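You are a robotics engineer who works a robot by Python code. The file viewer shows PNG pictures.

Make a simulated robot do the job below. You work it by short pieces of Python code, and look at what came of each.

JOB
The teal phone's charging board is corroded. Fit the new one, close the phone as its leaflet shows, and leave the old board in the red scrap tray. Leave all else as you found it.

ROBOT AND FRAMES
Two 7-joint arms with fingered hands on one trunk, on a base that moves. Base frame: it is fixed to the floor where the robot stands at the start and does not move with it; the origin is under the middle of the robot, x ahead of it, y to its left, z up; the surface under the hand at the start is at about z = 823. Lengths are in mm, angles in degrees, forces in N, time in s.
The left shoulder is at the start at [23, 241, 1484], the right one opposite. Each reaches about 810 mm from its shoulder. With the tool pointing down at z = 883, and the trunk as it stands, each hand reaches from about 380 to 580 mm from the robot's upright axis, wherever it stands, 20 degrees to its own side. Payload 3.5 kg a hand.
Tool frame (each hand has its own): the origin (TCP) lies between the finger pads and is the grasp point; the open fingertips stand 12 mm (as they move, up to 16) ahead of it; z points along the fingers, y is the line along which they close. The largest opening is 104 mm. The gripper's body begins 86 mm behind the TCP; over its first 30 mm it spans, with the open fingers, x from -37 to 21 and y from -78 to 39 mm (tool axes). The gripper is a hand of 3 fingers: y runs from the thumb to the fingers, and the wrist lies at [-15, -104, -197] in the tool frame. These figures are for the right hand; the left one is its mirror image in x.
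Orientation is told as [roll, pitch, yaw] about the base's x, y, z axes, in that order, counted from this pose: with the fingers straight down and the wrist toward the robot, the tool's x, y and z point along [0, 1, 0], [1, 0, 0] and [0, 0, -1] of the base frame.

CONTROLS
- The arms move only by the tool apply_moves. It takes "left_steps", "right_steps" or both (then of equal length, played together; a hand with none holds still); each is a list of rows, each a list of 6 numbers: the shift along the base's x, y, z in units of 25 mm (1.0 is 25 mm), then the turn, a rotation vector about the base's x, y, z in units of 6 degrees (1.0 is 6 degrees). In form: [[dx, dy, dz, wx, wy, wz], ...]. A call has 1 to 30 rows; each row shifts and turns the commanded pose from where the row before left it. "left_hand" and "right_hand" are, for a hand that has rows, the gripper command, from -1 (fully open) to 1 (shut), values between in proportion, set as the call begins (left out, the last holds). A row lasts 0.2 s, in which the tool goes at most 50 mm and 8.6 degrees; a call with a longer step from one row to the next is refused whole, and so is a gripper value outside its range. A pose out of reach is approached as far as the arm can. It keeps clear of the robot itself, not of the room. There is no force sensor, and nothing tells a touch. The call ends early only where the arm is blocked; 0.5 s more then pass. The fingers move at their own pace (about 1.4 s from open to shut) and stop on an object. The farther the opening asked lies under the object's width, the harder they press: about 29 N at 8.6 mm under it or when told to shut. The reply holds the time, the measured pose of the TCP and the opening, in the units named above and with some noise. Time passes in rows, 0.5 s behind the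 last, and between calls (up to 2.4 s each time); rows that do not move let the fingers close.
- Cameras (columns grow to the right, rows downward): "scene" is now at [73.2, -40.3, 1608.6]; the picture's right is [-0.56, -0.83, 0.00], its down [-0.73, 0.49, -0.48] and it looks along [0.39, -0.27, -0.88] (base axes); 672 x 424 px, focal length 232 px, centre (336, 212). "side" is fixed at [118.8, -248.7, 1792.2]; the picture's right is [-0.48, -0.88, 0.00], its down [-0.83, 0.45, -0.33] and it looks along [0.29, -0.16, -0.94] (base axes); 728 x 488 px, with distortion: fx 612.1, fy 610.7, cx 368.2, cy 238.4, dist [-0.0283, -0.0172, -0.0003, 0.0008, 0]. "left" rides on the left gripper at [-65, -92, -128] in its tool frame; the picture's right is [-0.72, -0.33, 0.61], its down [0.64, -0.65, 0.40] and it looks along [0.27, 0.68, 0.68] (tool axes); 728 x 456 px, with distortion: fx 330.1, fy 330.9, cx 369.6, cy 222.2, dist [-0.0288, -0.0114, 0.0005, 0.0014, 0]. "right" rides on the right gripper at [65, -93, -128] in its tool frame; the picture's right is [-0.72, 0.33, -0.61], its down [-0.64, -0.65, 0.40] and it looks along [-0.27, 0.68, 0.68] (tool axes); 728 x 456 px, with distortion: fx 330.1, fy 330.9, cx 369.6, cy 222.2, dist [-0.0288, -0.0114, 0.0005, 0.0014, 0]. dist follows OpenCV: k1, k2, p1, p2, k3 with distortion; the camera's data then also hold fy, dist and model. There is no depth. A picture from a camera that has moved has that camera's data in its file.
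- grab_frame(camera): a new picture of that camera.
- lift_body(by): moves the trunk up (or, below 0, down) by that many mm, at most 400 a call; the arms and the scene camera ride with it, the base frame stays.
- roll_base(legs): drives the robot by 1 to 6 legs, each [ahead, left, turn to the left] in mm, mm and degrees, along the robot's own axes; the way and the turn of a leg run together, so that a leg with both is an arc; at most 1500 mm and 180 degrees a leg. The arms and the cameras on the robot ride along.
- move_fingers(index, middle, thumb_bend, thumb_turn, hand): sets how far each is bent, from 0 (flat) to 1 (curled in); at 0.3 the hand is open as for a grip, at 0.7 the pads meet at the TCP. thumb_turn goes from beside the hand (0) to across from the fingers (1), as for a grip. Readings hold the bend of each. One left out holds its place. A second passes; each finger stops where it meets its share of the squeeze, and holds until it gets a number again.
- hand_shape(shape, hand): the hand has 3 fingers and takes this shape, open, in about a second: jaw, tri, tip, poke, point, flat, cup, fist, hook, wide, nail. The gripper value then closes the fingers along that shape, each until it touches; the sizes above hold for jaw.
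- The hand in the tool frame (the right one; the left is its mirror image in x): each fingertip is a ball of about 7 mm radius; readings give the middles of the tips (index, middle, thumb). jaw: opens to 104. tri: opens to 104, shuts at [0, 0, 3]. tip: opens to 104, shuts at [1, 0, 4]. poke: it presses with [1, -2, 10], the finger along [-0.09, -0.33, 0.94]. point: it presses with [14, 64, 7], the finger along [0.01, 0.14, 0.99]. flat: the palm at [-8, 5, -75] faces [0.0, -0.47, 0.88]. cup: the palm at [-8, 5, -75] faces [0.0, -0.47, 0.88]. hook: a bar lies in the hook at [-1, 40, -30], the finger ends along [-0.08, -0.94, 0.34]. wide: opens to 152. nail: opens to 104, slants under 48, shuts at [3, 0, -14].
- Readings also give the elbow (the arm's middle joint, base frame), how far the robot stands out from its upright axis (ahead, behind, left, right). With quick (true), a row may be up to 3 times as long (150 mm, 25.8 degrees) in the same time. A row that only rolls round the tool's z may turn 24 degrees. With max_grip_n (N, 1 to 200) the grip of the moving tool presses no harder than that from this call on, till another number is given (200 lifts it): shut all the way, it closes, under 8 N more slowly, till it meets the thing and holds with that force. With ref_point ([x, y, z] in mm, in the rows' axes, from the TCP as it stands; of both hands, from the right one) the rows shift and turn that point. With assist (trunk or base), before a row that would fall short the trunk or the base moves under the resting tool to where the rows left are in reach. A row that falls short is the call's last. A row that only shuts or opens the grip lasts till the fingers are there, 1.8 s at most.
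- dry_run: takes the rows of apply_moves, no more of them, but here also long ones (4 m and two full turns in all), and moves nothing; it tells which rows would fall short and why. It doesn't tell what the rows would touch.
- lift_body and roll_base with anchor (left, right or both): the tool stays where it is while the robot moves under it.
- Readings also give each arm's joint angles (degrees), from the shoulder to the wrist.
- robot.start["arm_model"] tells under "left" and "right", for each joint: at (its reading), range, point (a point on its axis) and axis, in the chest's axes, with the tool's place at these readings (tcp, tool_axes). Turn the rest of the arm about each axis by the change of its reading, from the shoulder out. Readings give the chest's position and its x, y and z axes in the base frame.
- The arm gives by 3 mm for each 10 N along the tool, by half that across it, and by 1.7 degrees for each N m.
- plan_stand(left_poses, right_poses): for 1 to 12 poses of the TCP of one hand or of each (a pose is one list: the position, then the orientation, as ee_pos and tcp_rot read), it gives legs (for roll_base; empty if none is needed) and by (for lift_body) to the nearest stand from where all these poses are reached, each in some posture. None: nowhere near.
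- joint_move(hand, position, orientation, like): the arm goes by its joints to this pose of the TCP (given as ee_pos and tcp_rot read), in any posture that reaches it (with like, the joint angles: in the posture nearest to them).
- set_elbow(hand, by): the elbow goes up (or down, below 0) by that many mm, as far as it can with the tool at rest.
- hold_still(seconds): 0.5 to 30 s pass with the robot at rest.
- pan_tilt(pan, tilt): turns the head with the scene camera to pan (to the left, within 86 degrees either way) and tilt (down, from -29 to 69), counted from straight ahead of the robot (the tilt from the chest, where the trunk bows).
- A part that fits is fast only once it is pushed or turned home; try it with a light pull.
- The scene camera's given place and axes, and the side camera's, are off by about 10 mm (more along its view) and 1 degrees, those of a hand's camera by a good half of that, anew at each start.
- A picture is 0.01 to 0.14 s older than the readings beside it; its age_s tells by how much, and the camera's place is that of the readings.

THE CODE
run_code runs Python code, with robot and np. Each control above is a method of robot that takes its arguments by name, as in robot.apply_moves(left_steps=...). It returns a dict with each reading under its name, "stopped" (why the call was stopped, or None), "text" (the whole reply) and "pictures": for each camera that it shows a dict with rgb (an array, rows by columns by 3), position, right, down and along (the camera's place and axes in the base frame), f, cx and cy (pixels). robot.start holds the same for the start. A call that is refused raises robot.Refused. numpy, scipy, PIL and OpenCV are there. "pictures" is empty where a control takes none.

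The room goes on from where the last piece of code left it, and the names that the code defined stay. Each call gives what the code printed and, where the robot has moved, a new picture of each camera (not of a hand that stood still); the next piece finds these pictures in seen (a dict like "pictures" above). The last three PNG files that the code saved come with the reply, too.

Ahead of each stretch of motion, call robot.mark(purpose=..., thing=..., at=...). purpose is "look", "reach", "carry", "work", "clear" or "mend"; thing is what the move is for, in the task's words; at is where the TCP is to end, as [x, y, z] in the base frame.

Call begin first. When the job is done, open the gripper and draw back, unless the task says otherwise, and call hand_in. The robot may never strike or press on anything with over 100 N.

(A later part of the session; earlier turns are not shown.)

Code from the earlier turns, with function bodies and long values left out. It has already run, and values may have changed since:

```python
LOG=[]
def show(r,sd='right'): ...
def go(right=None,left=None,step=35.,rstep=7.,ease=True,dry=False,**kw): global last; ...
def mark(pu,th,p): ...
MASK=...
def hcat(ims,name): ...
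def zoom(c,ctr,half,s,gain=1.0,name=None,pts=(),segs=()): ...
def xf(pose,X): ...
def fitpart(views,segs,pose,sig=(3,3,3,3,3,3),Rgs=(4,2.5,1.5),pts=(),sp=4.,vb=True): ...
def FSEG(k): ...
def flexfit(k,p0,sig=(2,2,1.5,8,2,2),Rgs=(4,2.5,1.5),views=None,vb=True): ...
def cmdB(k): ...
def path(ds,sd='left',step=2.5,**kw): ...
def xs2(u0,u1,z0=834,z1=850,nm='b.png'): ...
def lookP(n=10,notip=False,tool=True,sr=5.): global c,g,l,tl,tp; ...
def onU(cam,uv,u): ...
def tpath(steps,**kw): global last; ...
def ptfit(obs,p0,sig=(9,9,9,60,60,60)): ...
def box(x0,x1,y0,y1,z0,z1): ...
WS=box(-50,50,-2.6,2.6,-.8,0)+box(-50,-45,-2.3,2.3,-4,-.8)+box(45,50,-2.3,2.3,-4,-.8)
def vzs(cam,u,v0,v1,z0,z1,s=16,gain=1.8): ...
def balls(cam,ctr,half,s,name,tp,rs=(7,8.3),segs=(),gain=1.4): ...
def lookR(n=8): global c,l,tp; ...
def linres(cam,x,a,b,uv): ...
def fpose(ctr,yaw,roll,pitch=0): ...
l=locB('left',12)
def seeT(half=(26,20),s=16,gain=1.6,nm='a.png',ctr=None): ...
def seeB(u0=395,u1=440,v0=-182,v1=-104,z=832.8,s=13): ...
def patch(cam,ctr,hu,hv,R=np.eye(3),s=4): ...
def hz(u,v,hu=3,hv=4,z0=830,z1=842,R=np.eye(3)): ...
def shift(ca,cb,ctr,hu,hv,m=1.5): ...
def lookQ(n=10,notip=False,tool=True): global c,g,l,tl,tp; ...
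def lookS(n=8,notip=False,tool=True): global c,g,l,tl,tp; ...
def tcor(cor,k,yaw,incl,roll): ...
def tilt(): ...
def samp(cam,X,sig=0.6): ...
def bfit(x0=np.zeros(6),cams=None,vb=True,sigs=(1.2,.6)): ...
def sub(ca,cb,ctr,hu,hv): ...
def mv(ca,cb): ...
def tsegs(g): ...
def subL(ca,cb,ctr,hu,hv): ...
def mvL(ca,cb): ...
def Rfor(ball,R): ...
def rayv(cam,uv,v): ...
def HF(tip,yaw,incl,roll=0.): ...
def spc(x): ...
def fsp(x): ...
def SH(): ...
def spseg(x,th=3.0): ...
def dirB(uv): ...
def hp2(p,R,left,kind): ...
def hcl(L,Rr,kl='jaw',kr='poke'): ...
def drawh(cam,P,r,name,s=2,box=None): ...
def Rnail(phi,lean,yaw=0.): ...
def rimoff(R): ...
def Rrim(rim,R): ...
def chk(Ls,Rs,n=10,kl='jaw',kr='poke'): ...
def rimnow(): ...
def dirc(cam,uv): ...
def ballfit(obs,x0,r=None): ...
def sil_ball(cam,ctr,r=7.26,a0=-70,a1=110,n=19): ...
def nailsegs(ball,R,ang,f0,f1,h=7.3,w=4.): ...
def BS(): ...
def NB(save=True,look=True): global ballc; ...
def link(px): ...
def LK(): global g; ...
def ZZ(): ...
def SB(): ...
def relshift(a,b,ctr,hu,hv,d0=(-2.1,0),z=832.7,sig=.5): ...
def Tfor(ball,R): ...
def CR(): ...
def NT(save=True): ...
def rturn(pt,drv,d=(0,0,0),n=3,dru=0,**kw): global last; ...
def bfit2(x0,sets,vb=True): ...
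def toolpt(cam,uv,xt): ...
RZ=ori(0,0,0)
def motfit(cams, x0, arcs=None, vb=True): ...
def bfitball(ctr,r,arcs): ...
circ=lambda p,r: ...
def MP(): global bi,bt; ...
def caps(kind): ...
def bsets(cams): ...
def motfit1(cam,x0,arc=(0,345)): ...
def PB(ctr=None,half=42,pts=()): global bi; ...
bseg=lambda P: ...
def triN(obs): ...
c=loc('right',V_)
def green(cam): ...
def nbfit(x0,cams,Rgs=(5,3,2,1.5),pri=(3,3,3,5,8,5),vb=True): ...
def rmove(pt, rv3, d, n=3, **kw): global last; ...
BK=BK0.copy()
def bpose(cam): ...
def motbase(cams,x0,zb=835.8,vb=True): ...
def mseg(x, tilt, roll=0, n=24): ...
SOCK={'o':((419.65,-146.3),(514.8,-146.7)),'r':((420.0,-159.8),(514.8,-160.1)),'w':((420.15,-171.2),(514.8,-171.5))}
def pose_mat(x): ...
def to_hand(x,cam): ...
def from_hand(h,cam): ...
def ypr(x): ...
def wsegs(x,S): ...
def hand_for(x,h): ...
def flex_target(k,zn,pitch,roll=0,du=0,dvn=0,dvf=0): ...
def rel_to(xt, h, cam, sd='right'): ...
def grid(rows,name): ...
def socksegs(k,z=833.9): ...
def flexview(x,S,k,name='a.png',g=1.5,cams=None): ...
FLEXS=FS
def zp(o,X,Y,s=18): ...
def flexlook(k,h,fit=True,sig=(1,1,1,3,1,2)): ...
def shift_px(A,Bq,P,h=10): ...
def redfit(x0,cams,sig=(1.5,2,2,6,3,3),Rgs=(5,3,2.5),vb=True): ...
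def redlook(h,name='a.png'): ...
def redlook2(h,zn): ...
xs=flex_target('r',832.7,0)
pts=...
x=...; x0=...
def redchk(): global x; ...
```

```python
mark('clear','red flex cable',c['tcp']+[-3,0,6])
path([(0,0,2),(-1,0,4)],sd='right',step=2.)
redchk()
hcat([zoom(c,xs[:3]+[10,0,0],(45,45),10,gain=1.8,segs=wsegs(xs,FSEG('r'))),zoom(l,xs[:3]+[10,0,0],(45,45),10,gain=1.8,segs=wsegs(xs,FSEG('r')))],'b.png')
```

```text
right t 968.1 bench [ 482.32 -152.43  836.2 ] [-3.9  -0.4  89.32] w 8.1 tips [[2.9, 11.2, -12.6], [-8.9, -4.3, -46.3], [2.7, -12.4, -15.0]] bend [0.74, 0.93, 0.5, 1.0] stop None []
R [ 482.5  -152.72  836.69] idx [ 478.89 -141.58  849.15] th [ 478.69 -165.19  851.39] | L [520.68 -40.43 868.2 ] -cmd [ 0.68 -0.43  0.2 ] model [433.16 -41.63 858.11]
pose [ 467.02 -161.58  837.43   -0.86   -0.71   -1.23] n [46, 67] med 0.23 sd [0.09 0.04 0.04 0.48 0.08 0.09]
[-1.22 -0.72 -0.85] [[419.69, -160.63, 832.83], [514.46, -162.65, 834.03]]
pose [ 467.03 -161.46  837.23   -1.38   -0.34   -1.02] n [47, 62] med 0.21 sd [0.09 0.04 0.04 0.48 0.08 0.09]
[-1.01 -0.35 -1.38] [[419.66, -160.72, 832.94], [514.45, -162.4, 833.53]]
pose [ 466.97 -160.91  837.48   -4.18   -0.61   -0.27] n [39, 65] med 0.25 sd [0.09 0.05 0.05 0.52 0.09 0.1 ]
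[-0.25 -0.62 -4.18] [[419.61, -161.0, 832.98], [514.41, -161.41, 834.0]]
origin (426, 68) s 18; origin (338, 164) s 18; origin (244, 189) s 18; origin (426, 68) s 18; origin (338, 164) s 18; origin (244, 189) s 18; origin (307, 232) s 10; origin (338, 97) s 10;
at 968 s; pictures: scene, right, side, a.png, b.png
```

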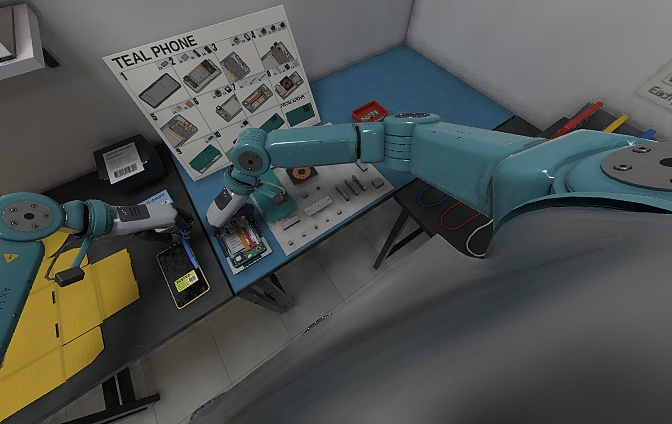

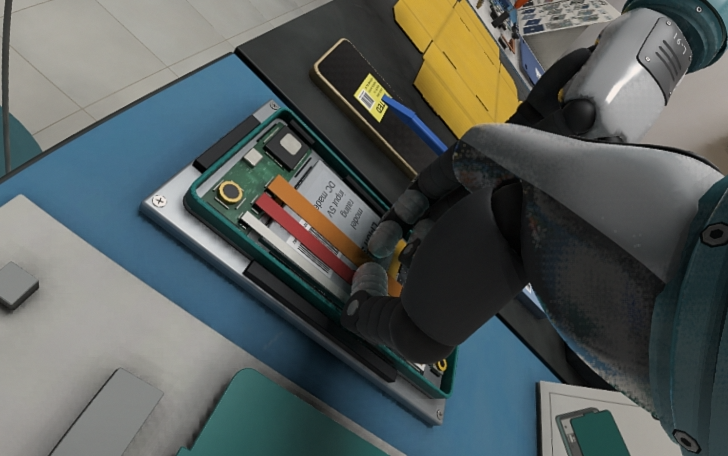

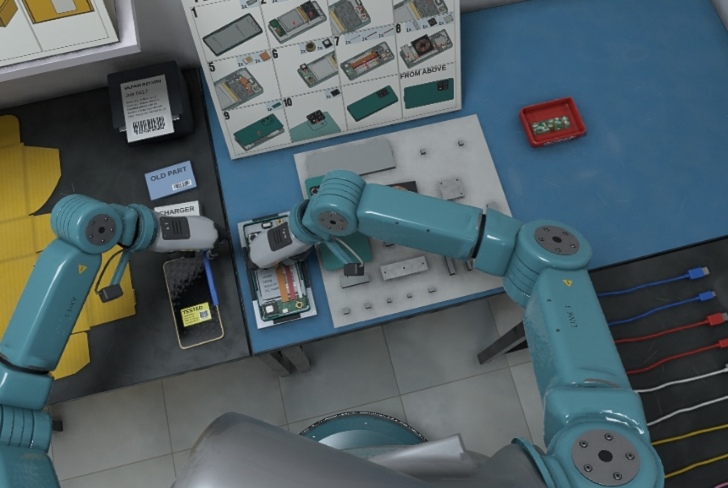

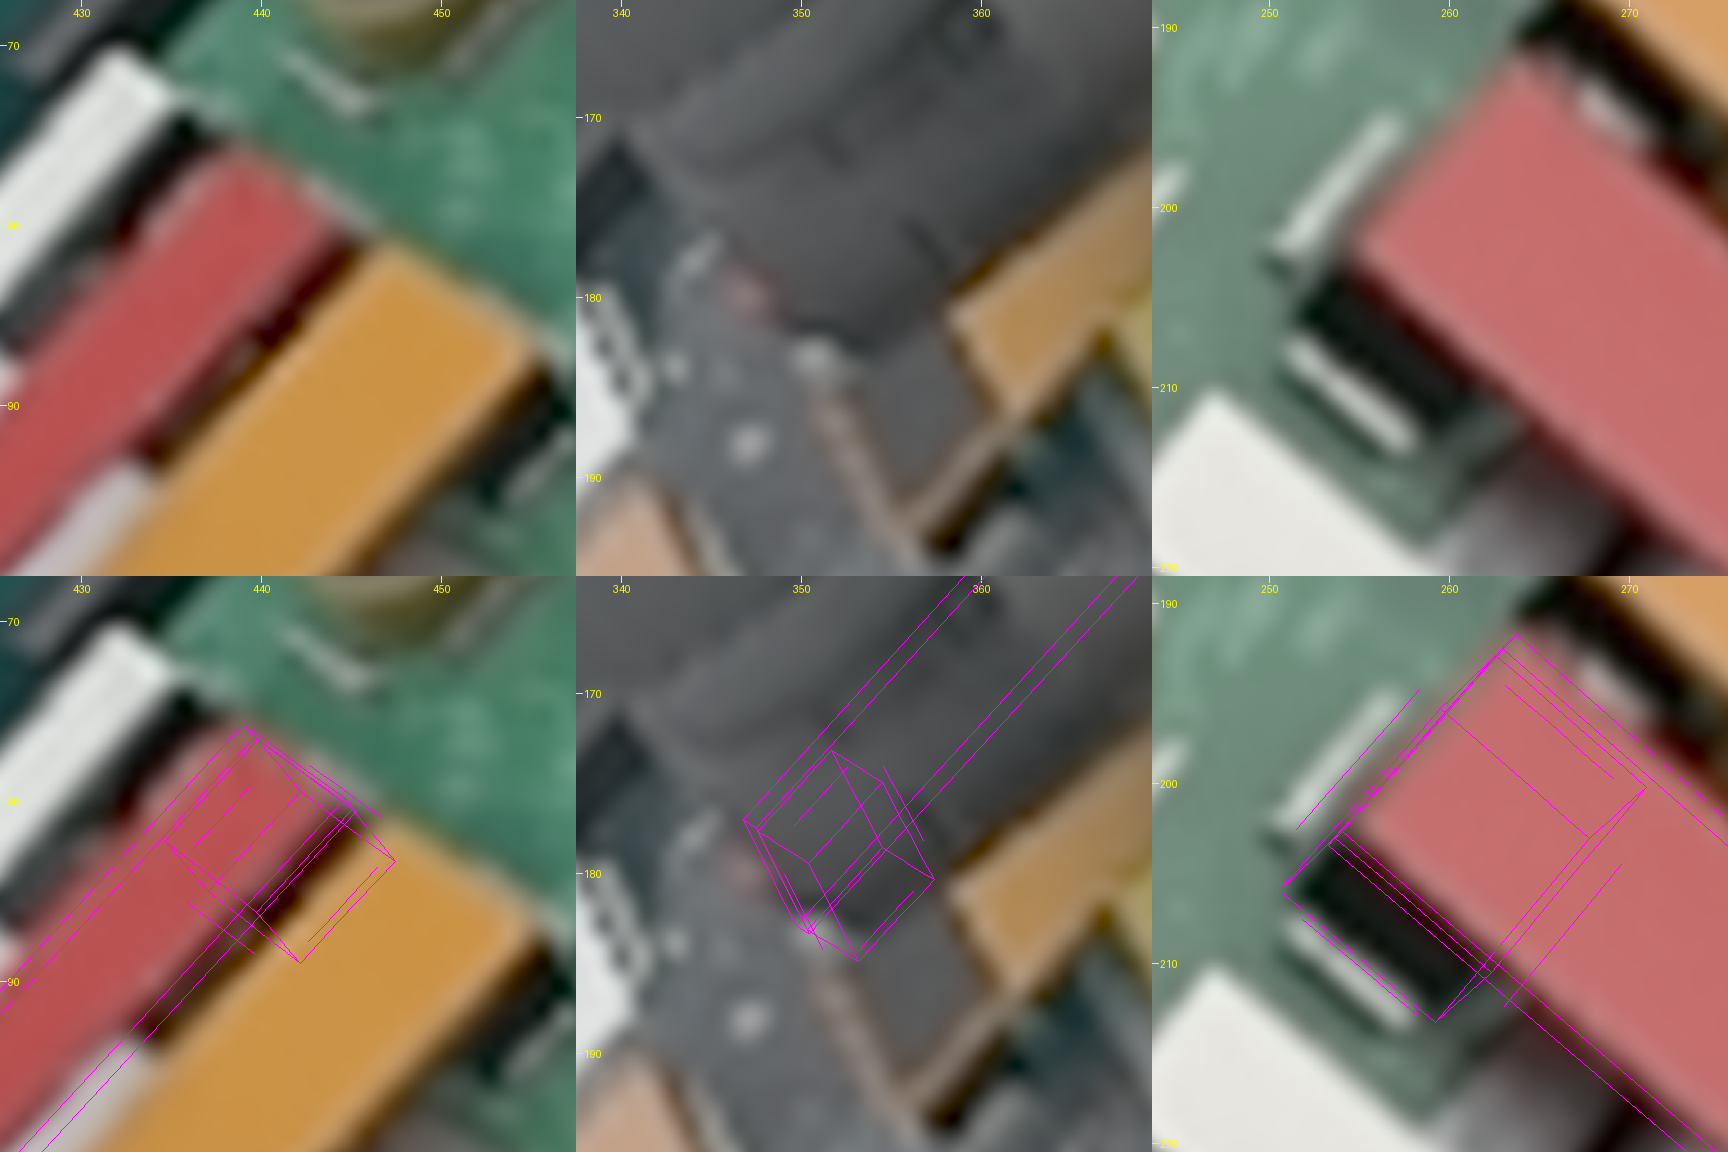

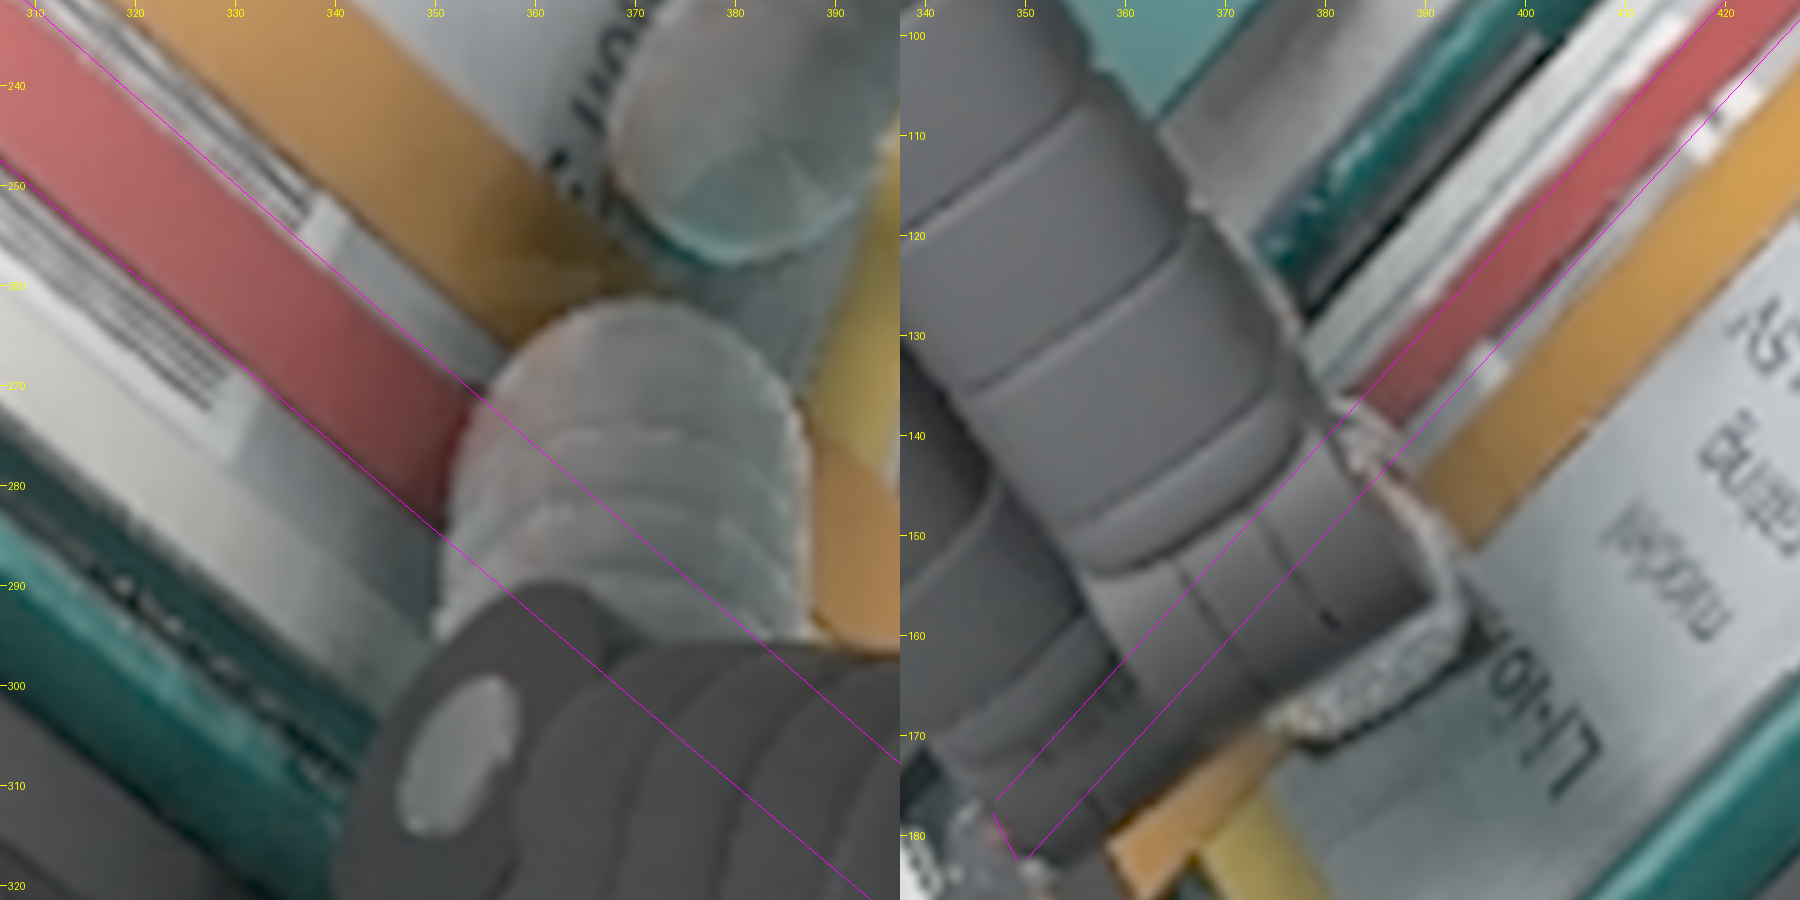

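```python
print(RZ.round(3),BK)
Lp=cmdB('left')
for b in [(505,-160,865),(515,-165,845),(515,-147,842),(420,-147,842),(420,-172,842)]:
    R_=Rfor(np.array(b,float),RZ); print(b,R_[0].round(1),hcl(Lp,R_))
go(right=[(cmdB('right')[0]+[0,0,25],cmdB('right')[1]),Rfor(np.array((500,-165,868.)),RZ)],dry=True)
```

```text
[[ 0.  1.  0.]
 [ 1.  0.  0.]
 [ 0.  0. -1.]] [1.46 0.91 3.62]
(505, -160, 865) [ 504.1 -161.5  868.6] (59, array([526., -67., 959.]), array([ 531., -149.,  959.]))
(515, -165, 845) [ 514.1 -166.5  848.6] (64, array([527., -68., 935.]), array([ 541., -154.,  939.]))
(515, -147, 842) [ 514.1 -148.5  845.6] (46, array([527., -68., 935.]), array([ 541., -136.,  936.]))
(420, -147, 842) [ 419.1 -148.5  845.6] (66, array([503., -68., 945.]), array([ 446., -136.,  936.]))
(420, -172, 842) [ 419.1 -173.5  845.6] (87, array([503., -68., 945.]), array([ 446., -161.,  936.]))
15 every row is in reach
right fingertips at the last pose, as now bent (base frame): [[452.0, -286.0, 885.0], [435.0, -294.0, 919.0], [430.0, -281.0, 887.0]]
at 968 s; pictures: scene, side
```

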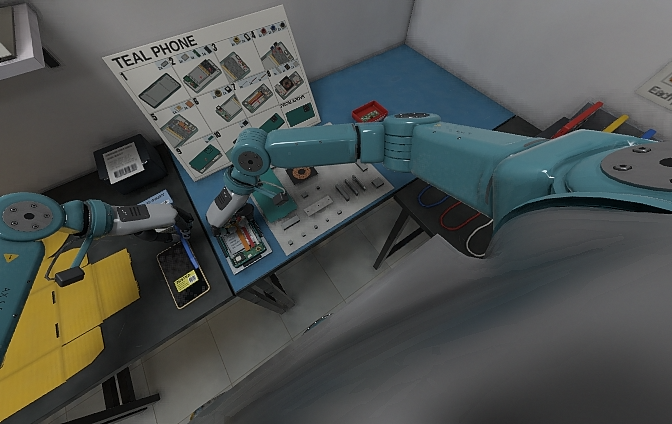

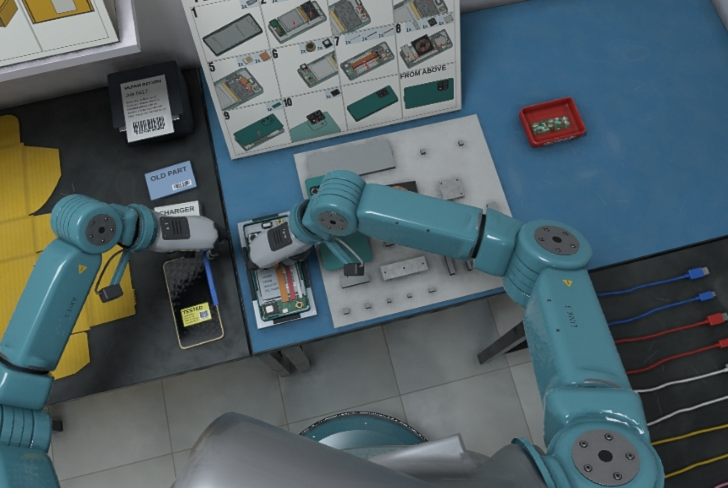

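```python
p0,R0_=cmdB('right'); T=Rfor(np.array((500,-165,862.)),RZ)
chk([Lp,Lp,Lp],[(p0,R0_),(p0+[0,-3,16],R0_),T],n=6,kr='tip')
mark('reach','flex cable plugs',T[0])
go(right=[(p0+[0,-3,16],R0_),T])
r=robot.hand_shape(shape='poke',hand='right'); last=r; LOG.append(r); show(r,'right')
PB()
xw=flex_target('w',832.7,0); xo=flex_target('o',832.7,0)
sg=wsegs(xs,FSEG('r'))+wsegs(xw,FSEG('w'))+wsegs(xo,FSEG('o'))
P=np.array([512,-162,836.])
grid([[zoom(l,P,(30,24),15,gain=1.7,segs=s_),zoom(c,P,(30,24),15,gain=1.7,segs=s_)] for s_ in ((),sg)],'b.png')
```

```text
[(40, 824, 856), (40, 828, 856), (41, 831, 856), (41, 834, 856), (42, 837, 856), (42, 840, 856), (42, 840, 856), (37, 843, 856), (37, 845, 856), (45, 848, 856), (54, 851, 856), (64, 854, 856)]
right t 971.8 bench [ 500.39 -163.27  867.5 ] [-0.2   0.   -0.08] w 8.1 tips [[2.9, 11.2, -12.6], [-8.9, -4.3, -46.3], [2.7, -12.4, -15.0]] bend [0.74, 0.93, 0.5, 1.0] stop None []
right t 973.4 bench [ 500.41 -163.37  867.5 ] [-0.2   0.   -0.08] w 0.2 tips [[2.0, 6.1, 5.3], [-8.4, -3.5, -40.9], [10.4, 1.5, -37.5]] bend [0.67, 0.89, 1.0, 0.93] stop None []
R [ 500.33 -164.61  867.19] idx [ 506.43 -162.65  861.87] th [ 501.92 -154.09  904.65] | L [520.62 -40.48 868.16] -cmd [ 0.62 -0.48  0.16] model [433.1  -41.7  858.08]
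ball(model) [ 501.24 -163.17  863.56] read [ 506.4 -162.6  861.9] R-cmd [1.24 1.85 1.57]
origin (301, 109) s 9.523809523809524; origin (309, 233) s 9.523809523809524; origin (323, 151) s 15; origin (306, 246) s 15; origin (323, 151) s 15; origin (306, 246) s 15;
at 973 s; pictures: scene, right, side, a.png, b.png
```

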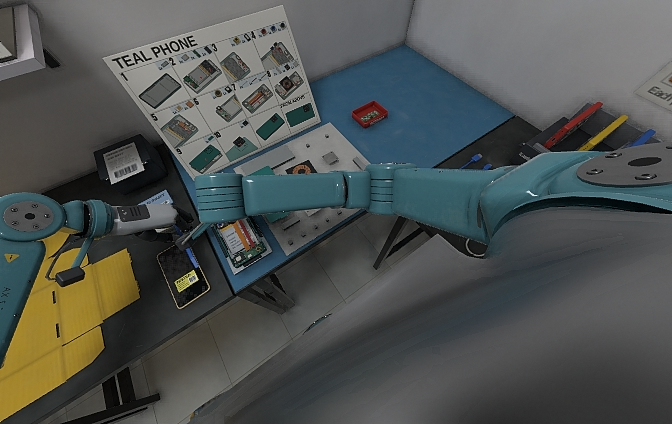

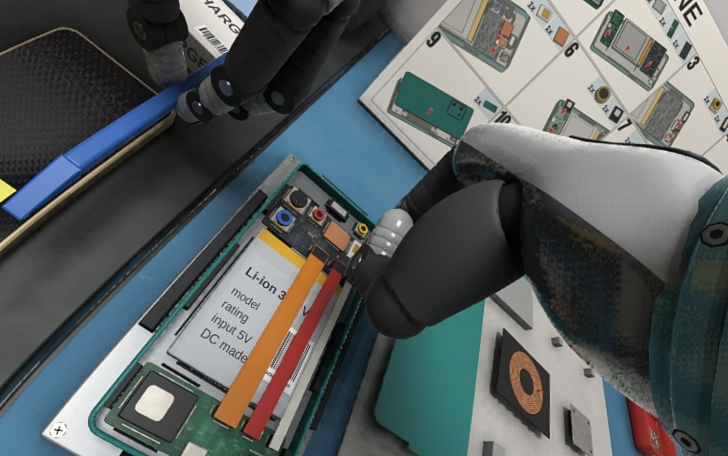

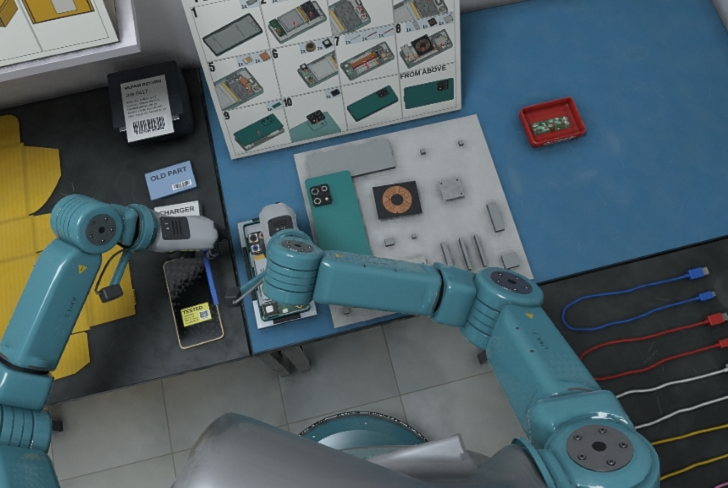

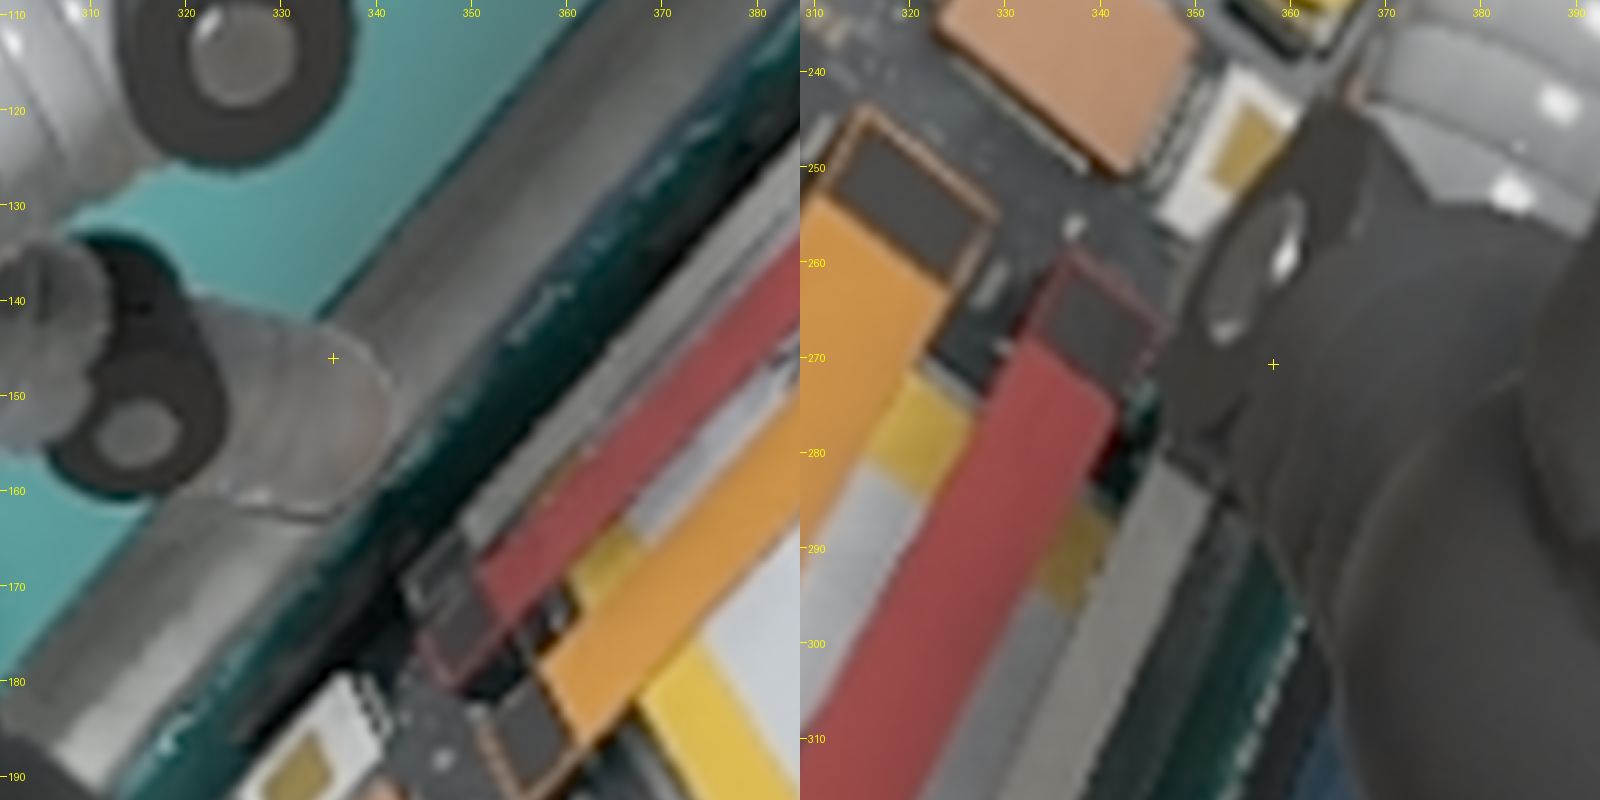

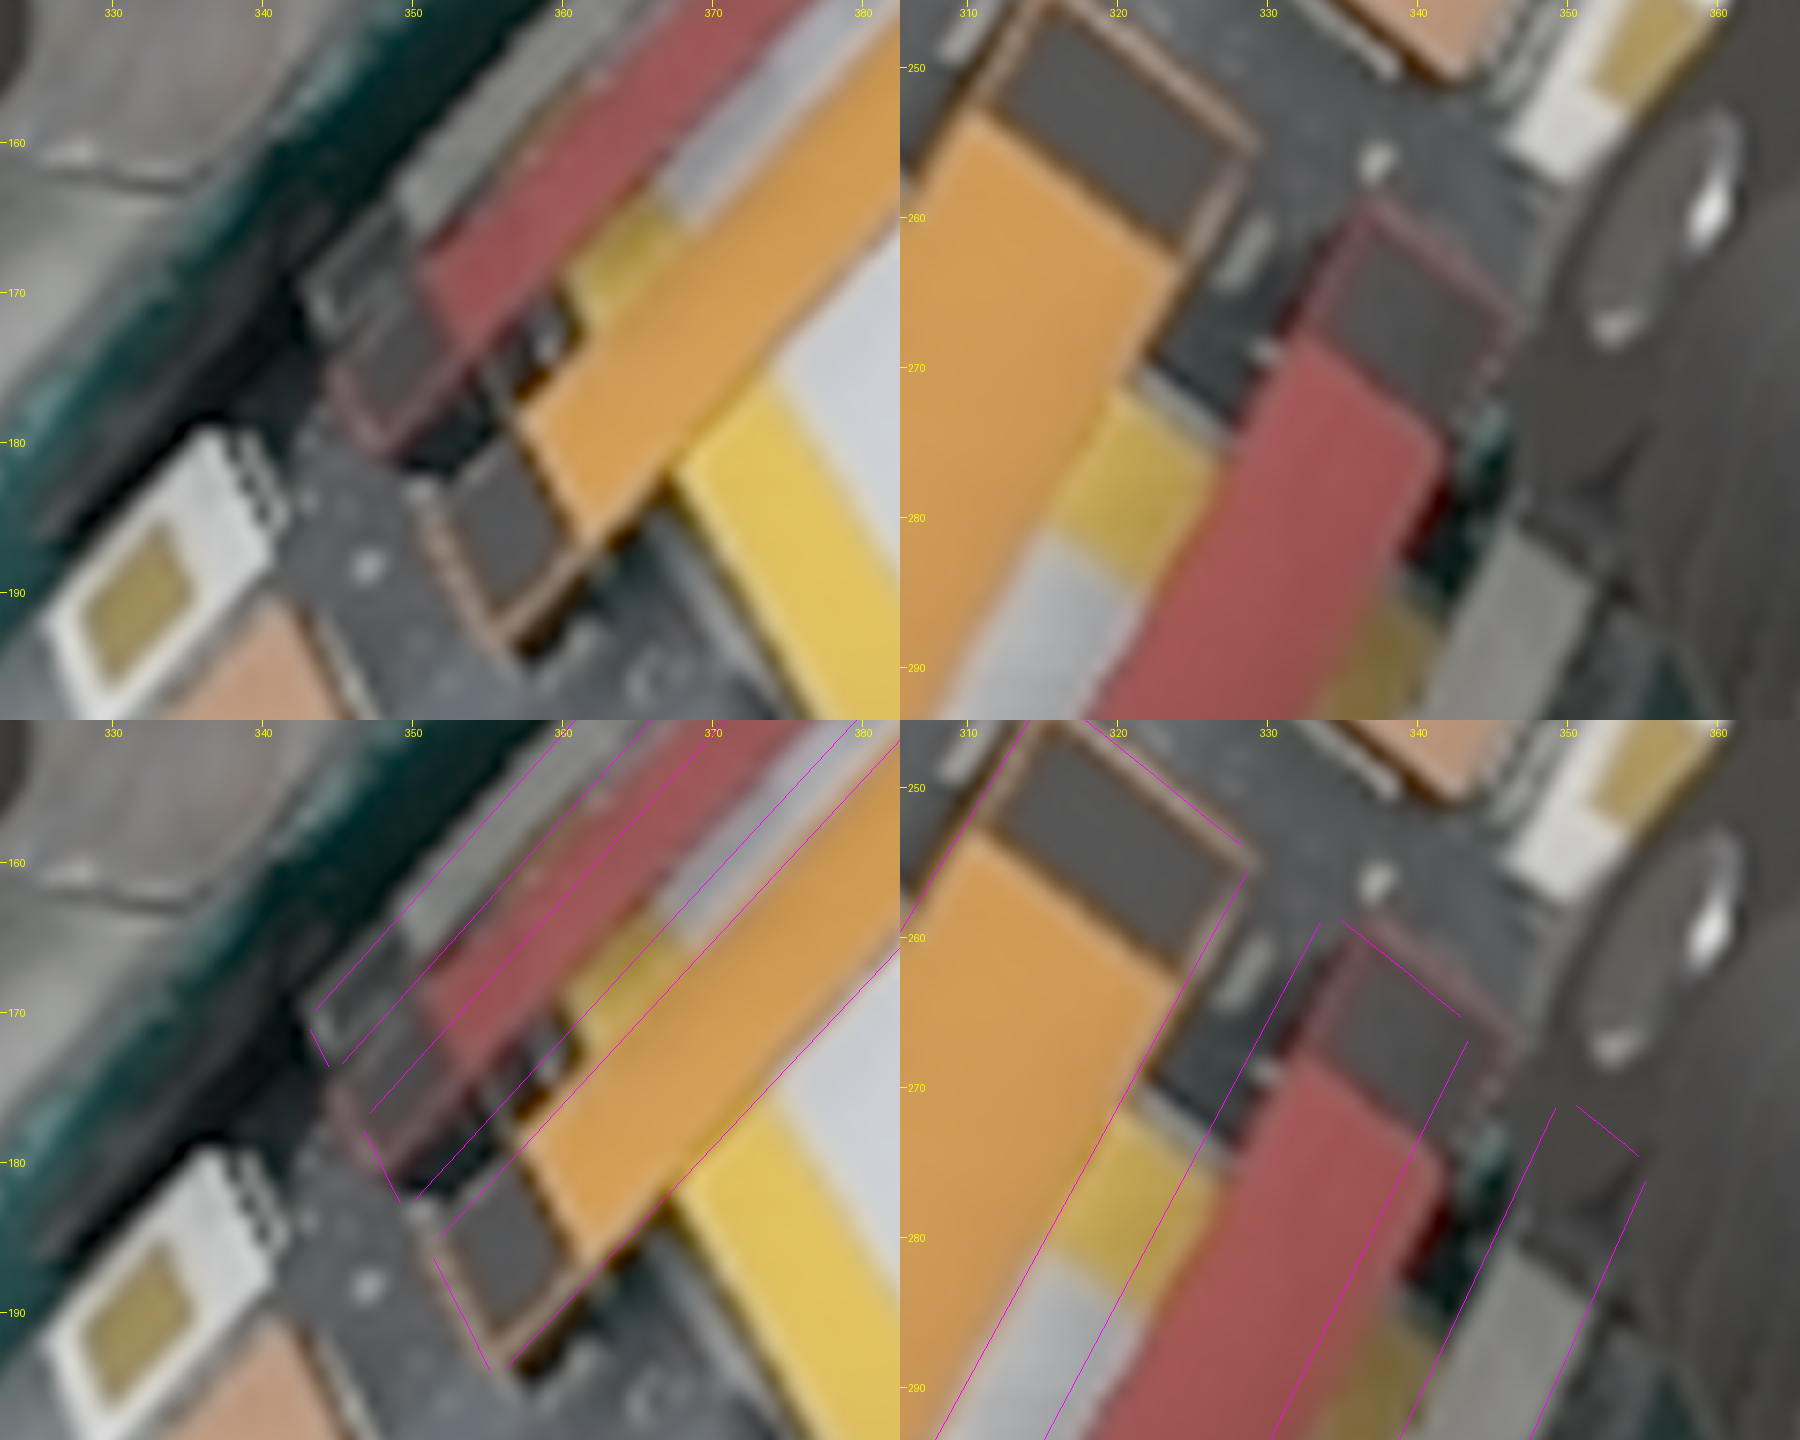

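```python
prev=None;k=0
for i,r in enumerate(LOG):
    try:
        rr=r['right'] if 'right' in r else None
    except: rr=None
    if i==len(LOG)-1: print([k for k in r.keys()])
seen_=[]
for i,r in enumerate(LOG):
    t=r.get('text','')
    if 'poke' in t: seen_.append(i)
print(seen_[:40],len(LOG))
print(LOG[-1]['text'][:1500])
x=flexfit('r',fpose([467.3,-161.5,837.3],-1,0,-.7),sig=(1,1,1,3,1,2),Rgs=(2,1.5,1.2)); print(ypr(x),xf(x,[(-47.4,0,-4),(47.4,0,-4)]).round(2).tolist()); XR=x
for k_,x0 in(('w',xw),('o',xo)):
    x=flexfit(k_,x0,sig=(1,1,1,3,1,2),Rgs=(2,1.5,1.2)); print(k_,ypr(x),xf(x,[(-47.4,0,-4),(47.4,0,-4)]).round(2).tolist(),SOCK[k_])
```

```text
['stopped', 'text', 'time_s', 'left_ee_pos', 'left_tcp_rot', 'left_width', 'left_shape', 'left_bend', 'left_fingertips', 'left_joint angles', 'left_elbow', 'right_ee_pos', 'right_tcp_rot', 'right_width', 'right_shape', 'right_bend', 'right_fingertips', 'right_joint angles', 'right_elbow', 'trunk travel left (down, up)', 'robot x, y, heading', 'stands out', 'chest position', 'chest axes', 'head pan, tilt', 'pictures']
[43, 44, 45, 46, 47, 48, 49, 50, 51, 52, 53, 54, 55, 56, 57, 58, 59, 60, 61, 62, 63, 64, 65, 66, 67, 68, 69, 70, 71, 72, 73, 74, 75, 76, 77, 78, 79, 80, 81, 82] 666
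time_s: 973.4
left_ee_pos: [493.6, -172.8, 867.6]
left_tcp_rot: [4.4, 0.2, -105.1]
left_width: 3.2
left_shape: jaw
left_bend: [0.69, 0.69, 0.67, 1.0]
left_fingertips: [[-6.0, 6.9, 3.9], [10.5, 6.2, 4.0], [-1.5, -11.6, 2.3]]
left_joint angles: [50.2, 30.0, -45.4, 86.2, -103.0, 75.8, 123.2]
left_elbow: [325.2, 128.2, 1033.4]
right_ee_pos: [442.0, -285.9, 867.5]
right_tcp_rot: [-0.2, 0.0, -14.9]
right_width: 0.2
right_shape: poke
right_bend: [0.67, 0.89, 1.0, 0.93]
right_fingertips: [[2.0, 6.1, 5.3], [-8.4, -3.5, -40.9], [10.4, 1.5, -37.5]]
right_joint angles: [48.2, 9.6, -64.5, 100.8, 8.0, -94.5, 65.6]
right_elbow: [176.0, -491.9, 998.2]
trunk travel left (down, up): [-312.0, 442.0]
robot x, y, heading: [-23.2, -167.6, -14.5]
stands out: [553.0, 240.0, 451.0, 325.0]
chest position: [20.4, -179.0, 1218.4]
chest axes: [[0.9621, -0.2462, -0.1175], [0.248, 0.9688, 0.0], [0.1139, -0.0292, 0.9931]]
head pan, tilt: [-34.0, 61.6]
pose [ 466.59 -161.24  837.54   -2.07   -0.89   -0.89] n [71, 71] med 0.16 sd [0.07 0.04 0.06 0.54 0.11 0.07]
[-0.87 -0.91 -2.06] [[419.26, -160.66, 832.79], [514.04, -162.11, 834.3]]
pose [ 467.41 -172.52  837.4     3.5    -0.25    0.03] n [40, 67] med 0.09 sd [0.08 0.06 0.07 0.76 0.12 0.1 ]
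w [ 0.02 -0.25  3.5 ] [[420.03, -172.29, 833.2], [514.83, -172.25, 833.61]] ((420.15, -172.25), (514.8, -172.45))
pose [ 467.25 -147.5   836.76   -1.72    0.09    0.1 ] n [74, 73] med 0.13 sd [0.05 0.04 0.06 0.4  0.11 0.07]
o [ 0.1   0.09 -1.72] [[419.84, -147.71, 832.84], [514.64, -147.54, 832.69]] ((419.75, -147.15), (514.7, -147.35))
at 973 s; pictures: none, as the robot has not moved
```

```python
prev=None
for i,r in enumerate(LOG):
    s=r['right_shape']
    if s=='poke' and (prev!='poke' or cnt<3):
        cnt=0 if prev!='poke' else cnt+1
        print(i,r['time_s'],r['right_fingertips'][0],r['right_bend'],r['right_width'])
    prev=s
P=np.array([515,-170,836.]); xw2=fpose([467.41,-172.52,837.4],0,3.5,-.25)
grid([[zoom(l,P,(16,16),18,gain=2,segs=s_),zoom(l,[420,-170,836],(16,16),18,gain=1.5,segs=s_),zoom(c,[420,-170,836],(20,20),14.4,gain=1.5,segs=s_)] for s_ in ((),wsegs(xw,WS))],'a.png')
```

```text
254 349.9 [1.8, -0.6, 2.6] [0.71, 0.93, 1.0, 1.0] 0.1
255 351.4 [1.8, -0.6, 2.6] [0.71, 0.93, 1.0, 1.0] 0.1
256 352.5 [1.8, -0.6, 2.6] [0.71, 0.93, 1.0, 1.0] 0.1
257 353.6 [1.8, -0.6, 2.6] [0.71, 0.93, 1.0, 1.0] 0.1
300 426.6 [1.6, 3.3, 4.5] [0.7, 0.91, 1.0, 0.9] 0.2
301 429.6 [2.5, 0.2, 3.5] [0.71, 0.93, 1.0, 1.0] 0.2
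302 431.5 [2.7, 1.1, 3.0] [0.71, 0.93, 1.0, 1.0] 0.2
303 432.6 [2.7, 1.1, 3.0] [0.71, 0.93, 1.0, 1.0] 0.2
447 654.0 [1.6, 3.9, 3.7] [0.69, 0.91, 1.0, 0.93] 0.2
448 656.0 [1.5, 1.0, 3.5] [0.71, 0.93, 1.0, 1.0] 0.2
449 657.2 [1.5, 1.0, 3.5] [0.71, 0.93, 1.0, 1.0] 0.2
450 658.1 [1.5, 1.0, 3.5] [0.71, 0.93, 1.0, 1.0] 0.2
526 764.6 [0.7, 8.4, 5.3] [0.65, 0.9, 1.0, 0.95] 0.0
527 767.2 [1.7, 0.6, 3.5] [0.71, 0.93, 1.0, 1.0] 0.0
528 769.0 [1.7, 0.6, 3.5] [0.71, 0.93, 1.0, 1.0] 0.0
529 770.9 [1.7, 0.6, 3.5] [0.7, 0.93, 1.0, 1.0] 0.0
567 830.5 [1.3, 6.3, 5.4] [0.67, 0.91, 1.0, 0.94] 0.0
568 831.6 [2.0, 1.7, 3.5] [0.71, 0.93, 1.0, 1.0] 0.0
569 833.6 [2.0, 1.7, 3.5] [0.71, 0.93, 1.0, 1.0] 0.0
570 835.2 [2.3, -0.1, 3.5] [0.71, 0.93, 1.0, 1.0] 0.0
605 889.3 [2.4, 0.5, 3.0] [0.71, 0.93, 1.0, 1.0] 0.0
606 891.2 [1.7, -0.5, 3.5] [0.71, 0.93, 1.0, 1.0] 0.0
607 892.0 [2.7, -1.2, 1.7] [0.71, 0.93, 1.0, 1.0] 0.0
608 893.6 [2.5, 0.5, 3.0] [0.71, 0.93, 1.0, 1.0] 0.0
665 973.4 [2.0, 6.1, 5.3] [0.67, 0.89, 1.0, 0.93] 0.2
origin (332, 156) s 18; origin (417, 61) s 18; origin (250, 419) s 14.4; origin (332, 156) s 18; origin (417, 61) s 18; origin (250, 419) s 14.4;
at 973 s; pictures: a.png
```

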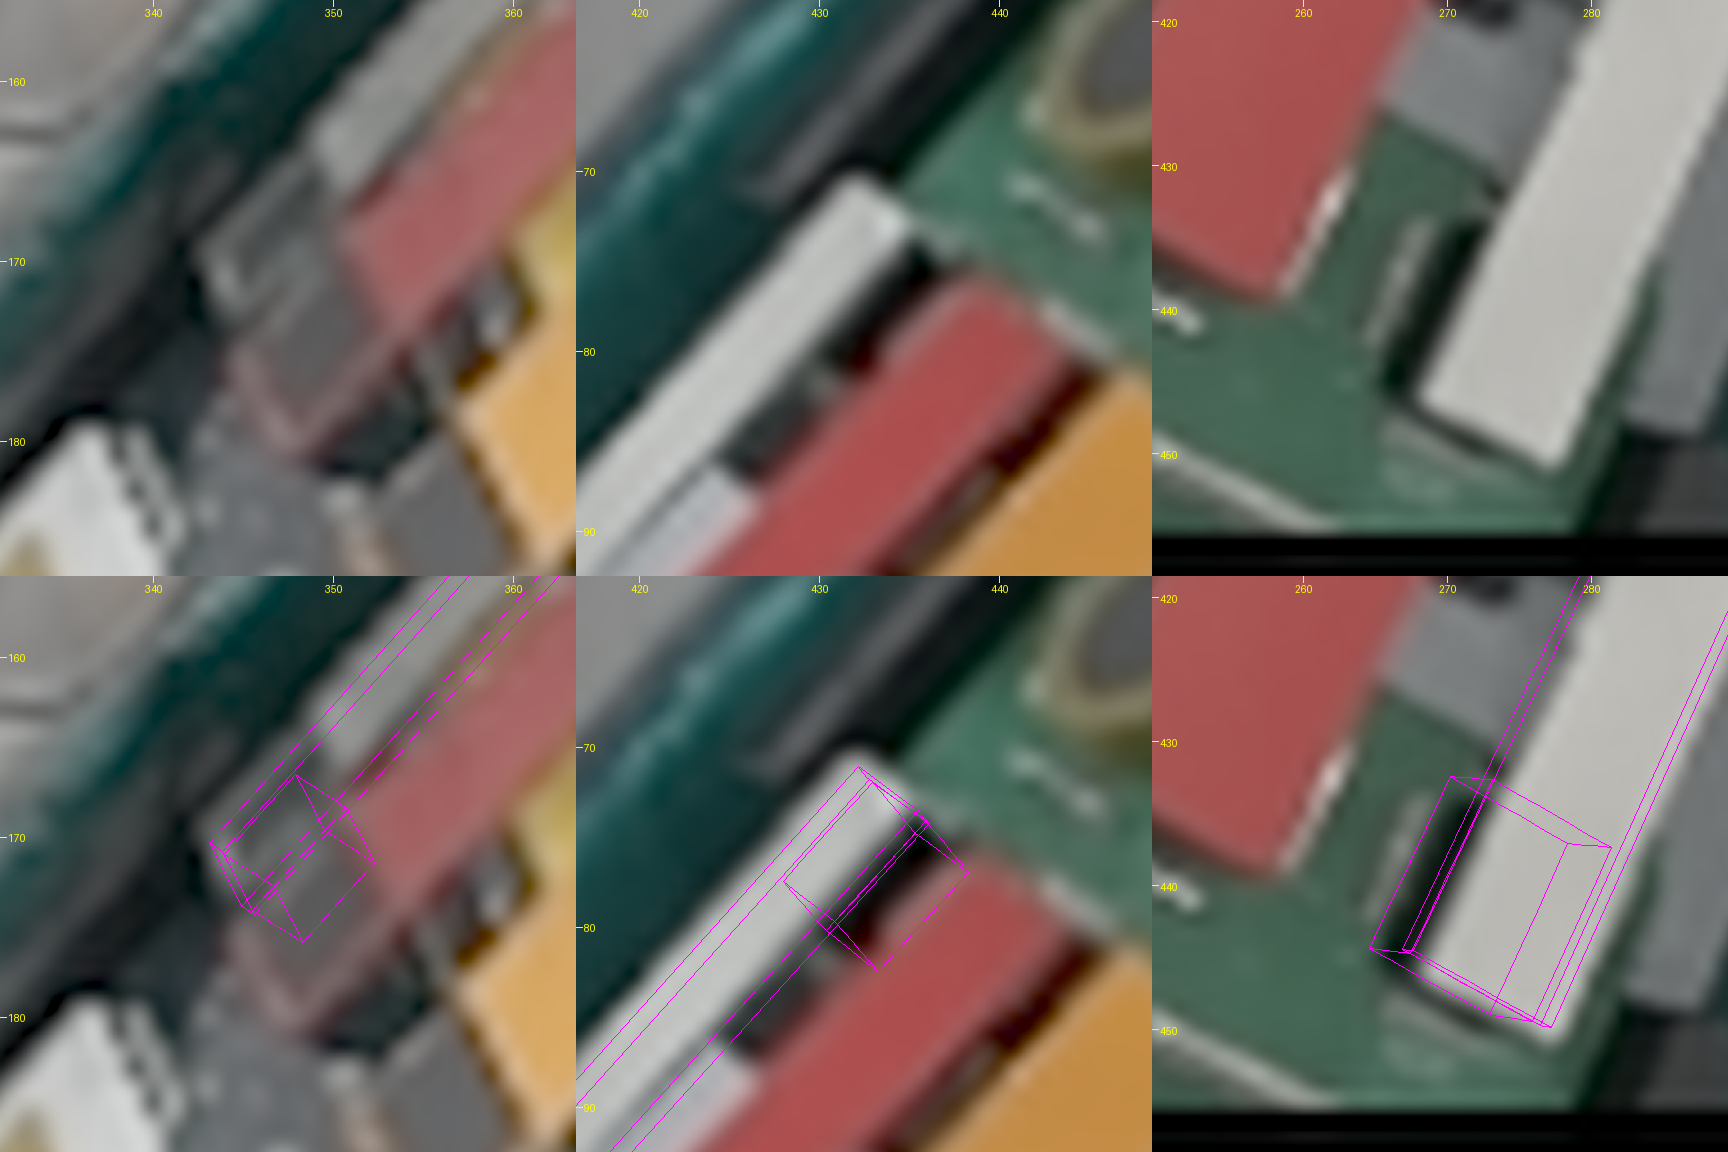

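```python
def hoverB(ball,thing,pu='reach',via=None,**kw):
    off=c['tcp']-cmdB('right')[0]
    T=Rfor(np.array(ball,float),RZ); T=(T[0]-kw.pop('off',off*.5),T[1]); mark(pu,thing,T[0])
    wp=[(cmdB('right')[0]+np.array(v,float),RZ) for v in (via or [])]+[T]
    return go(right=wp,**kw)
hoverB((514.5,-163,848.5),'red flex cable',step=12,max_grip_n=200)
PB(ctr=np.array([513,-162,838.]),half=28)
```

```text
right t 974.3 bench [ 514.   -163.91  852.2 ] [-0.2   0.   -0.08] w 0.2 tips [[2.7, -1.1, 3.4], [-9.0, -4.2, -46.7], [5.0, -2.6, -41.0]] bend [0.71, 0.93, 1.0, 1.0] stop None []
R [ 514.04 -164.76  851.96] idx [ 512.94 -162.07  848.55] th [ 511.55 -159.52  892.94] | L [520.6  -40.49 868.12] -cmd [ 0.6  -0.49  0.12] model [433.08 -41.7  858.02]
ball(model) [ 514.95 -163.32  848.33] read [ 512.9 -162.1  848.6] R-cmd [1.07 0.62 0.63]
origin (322, 146) s 14.285714285714286; origin (316, 250) s 14.285714285714286;
at 974 s; pictures: scene, right, side, a.png
```

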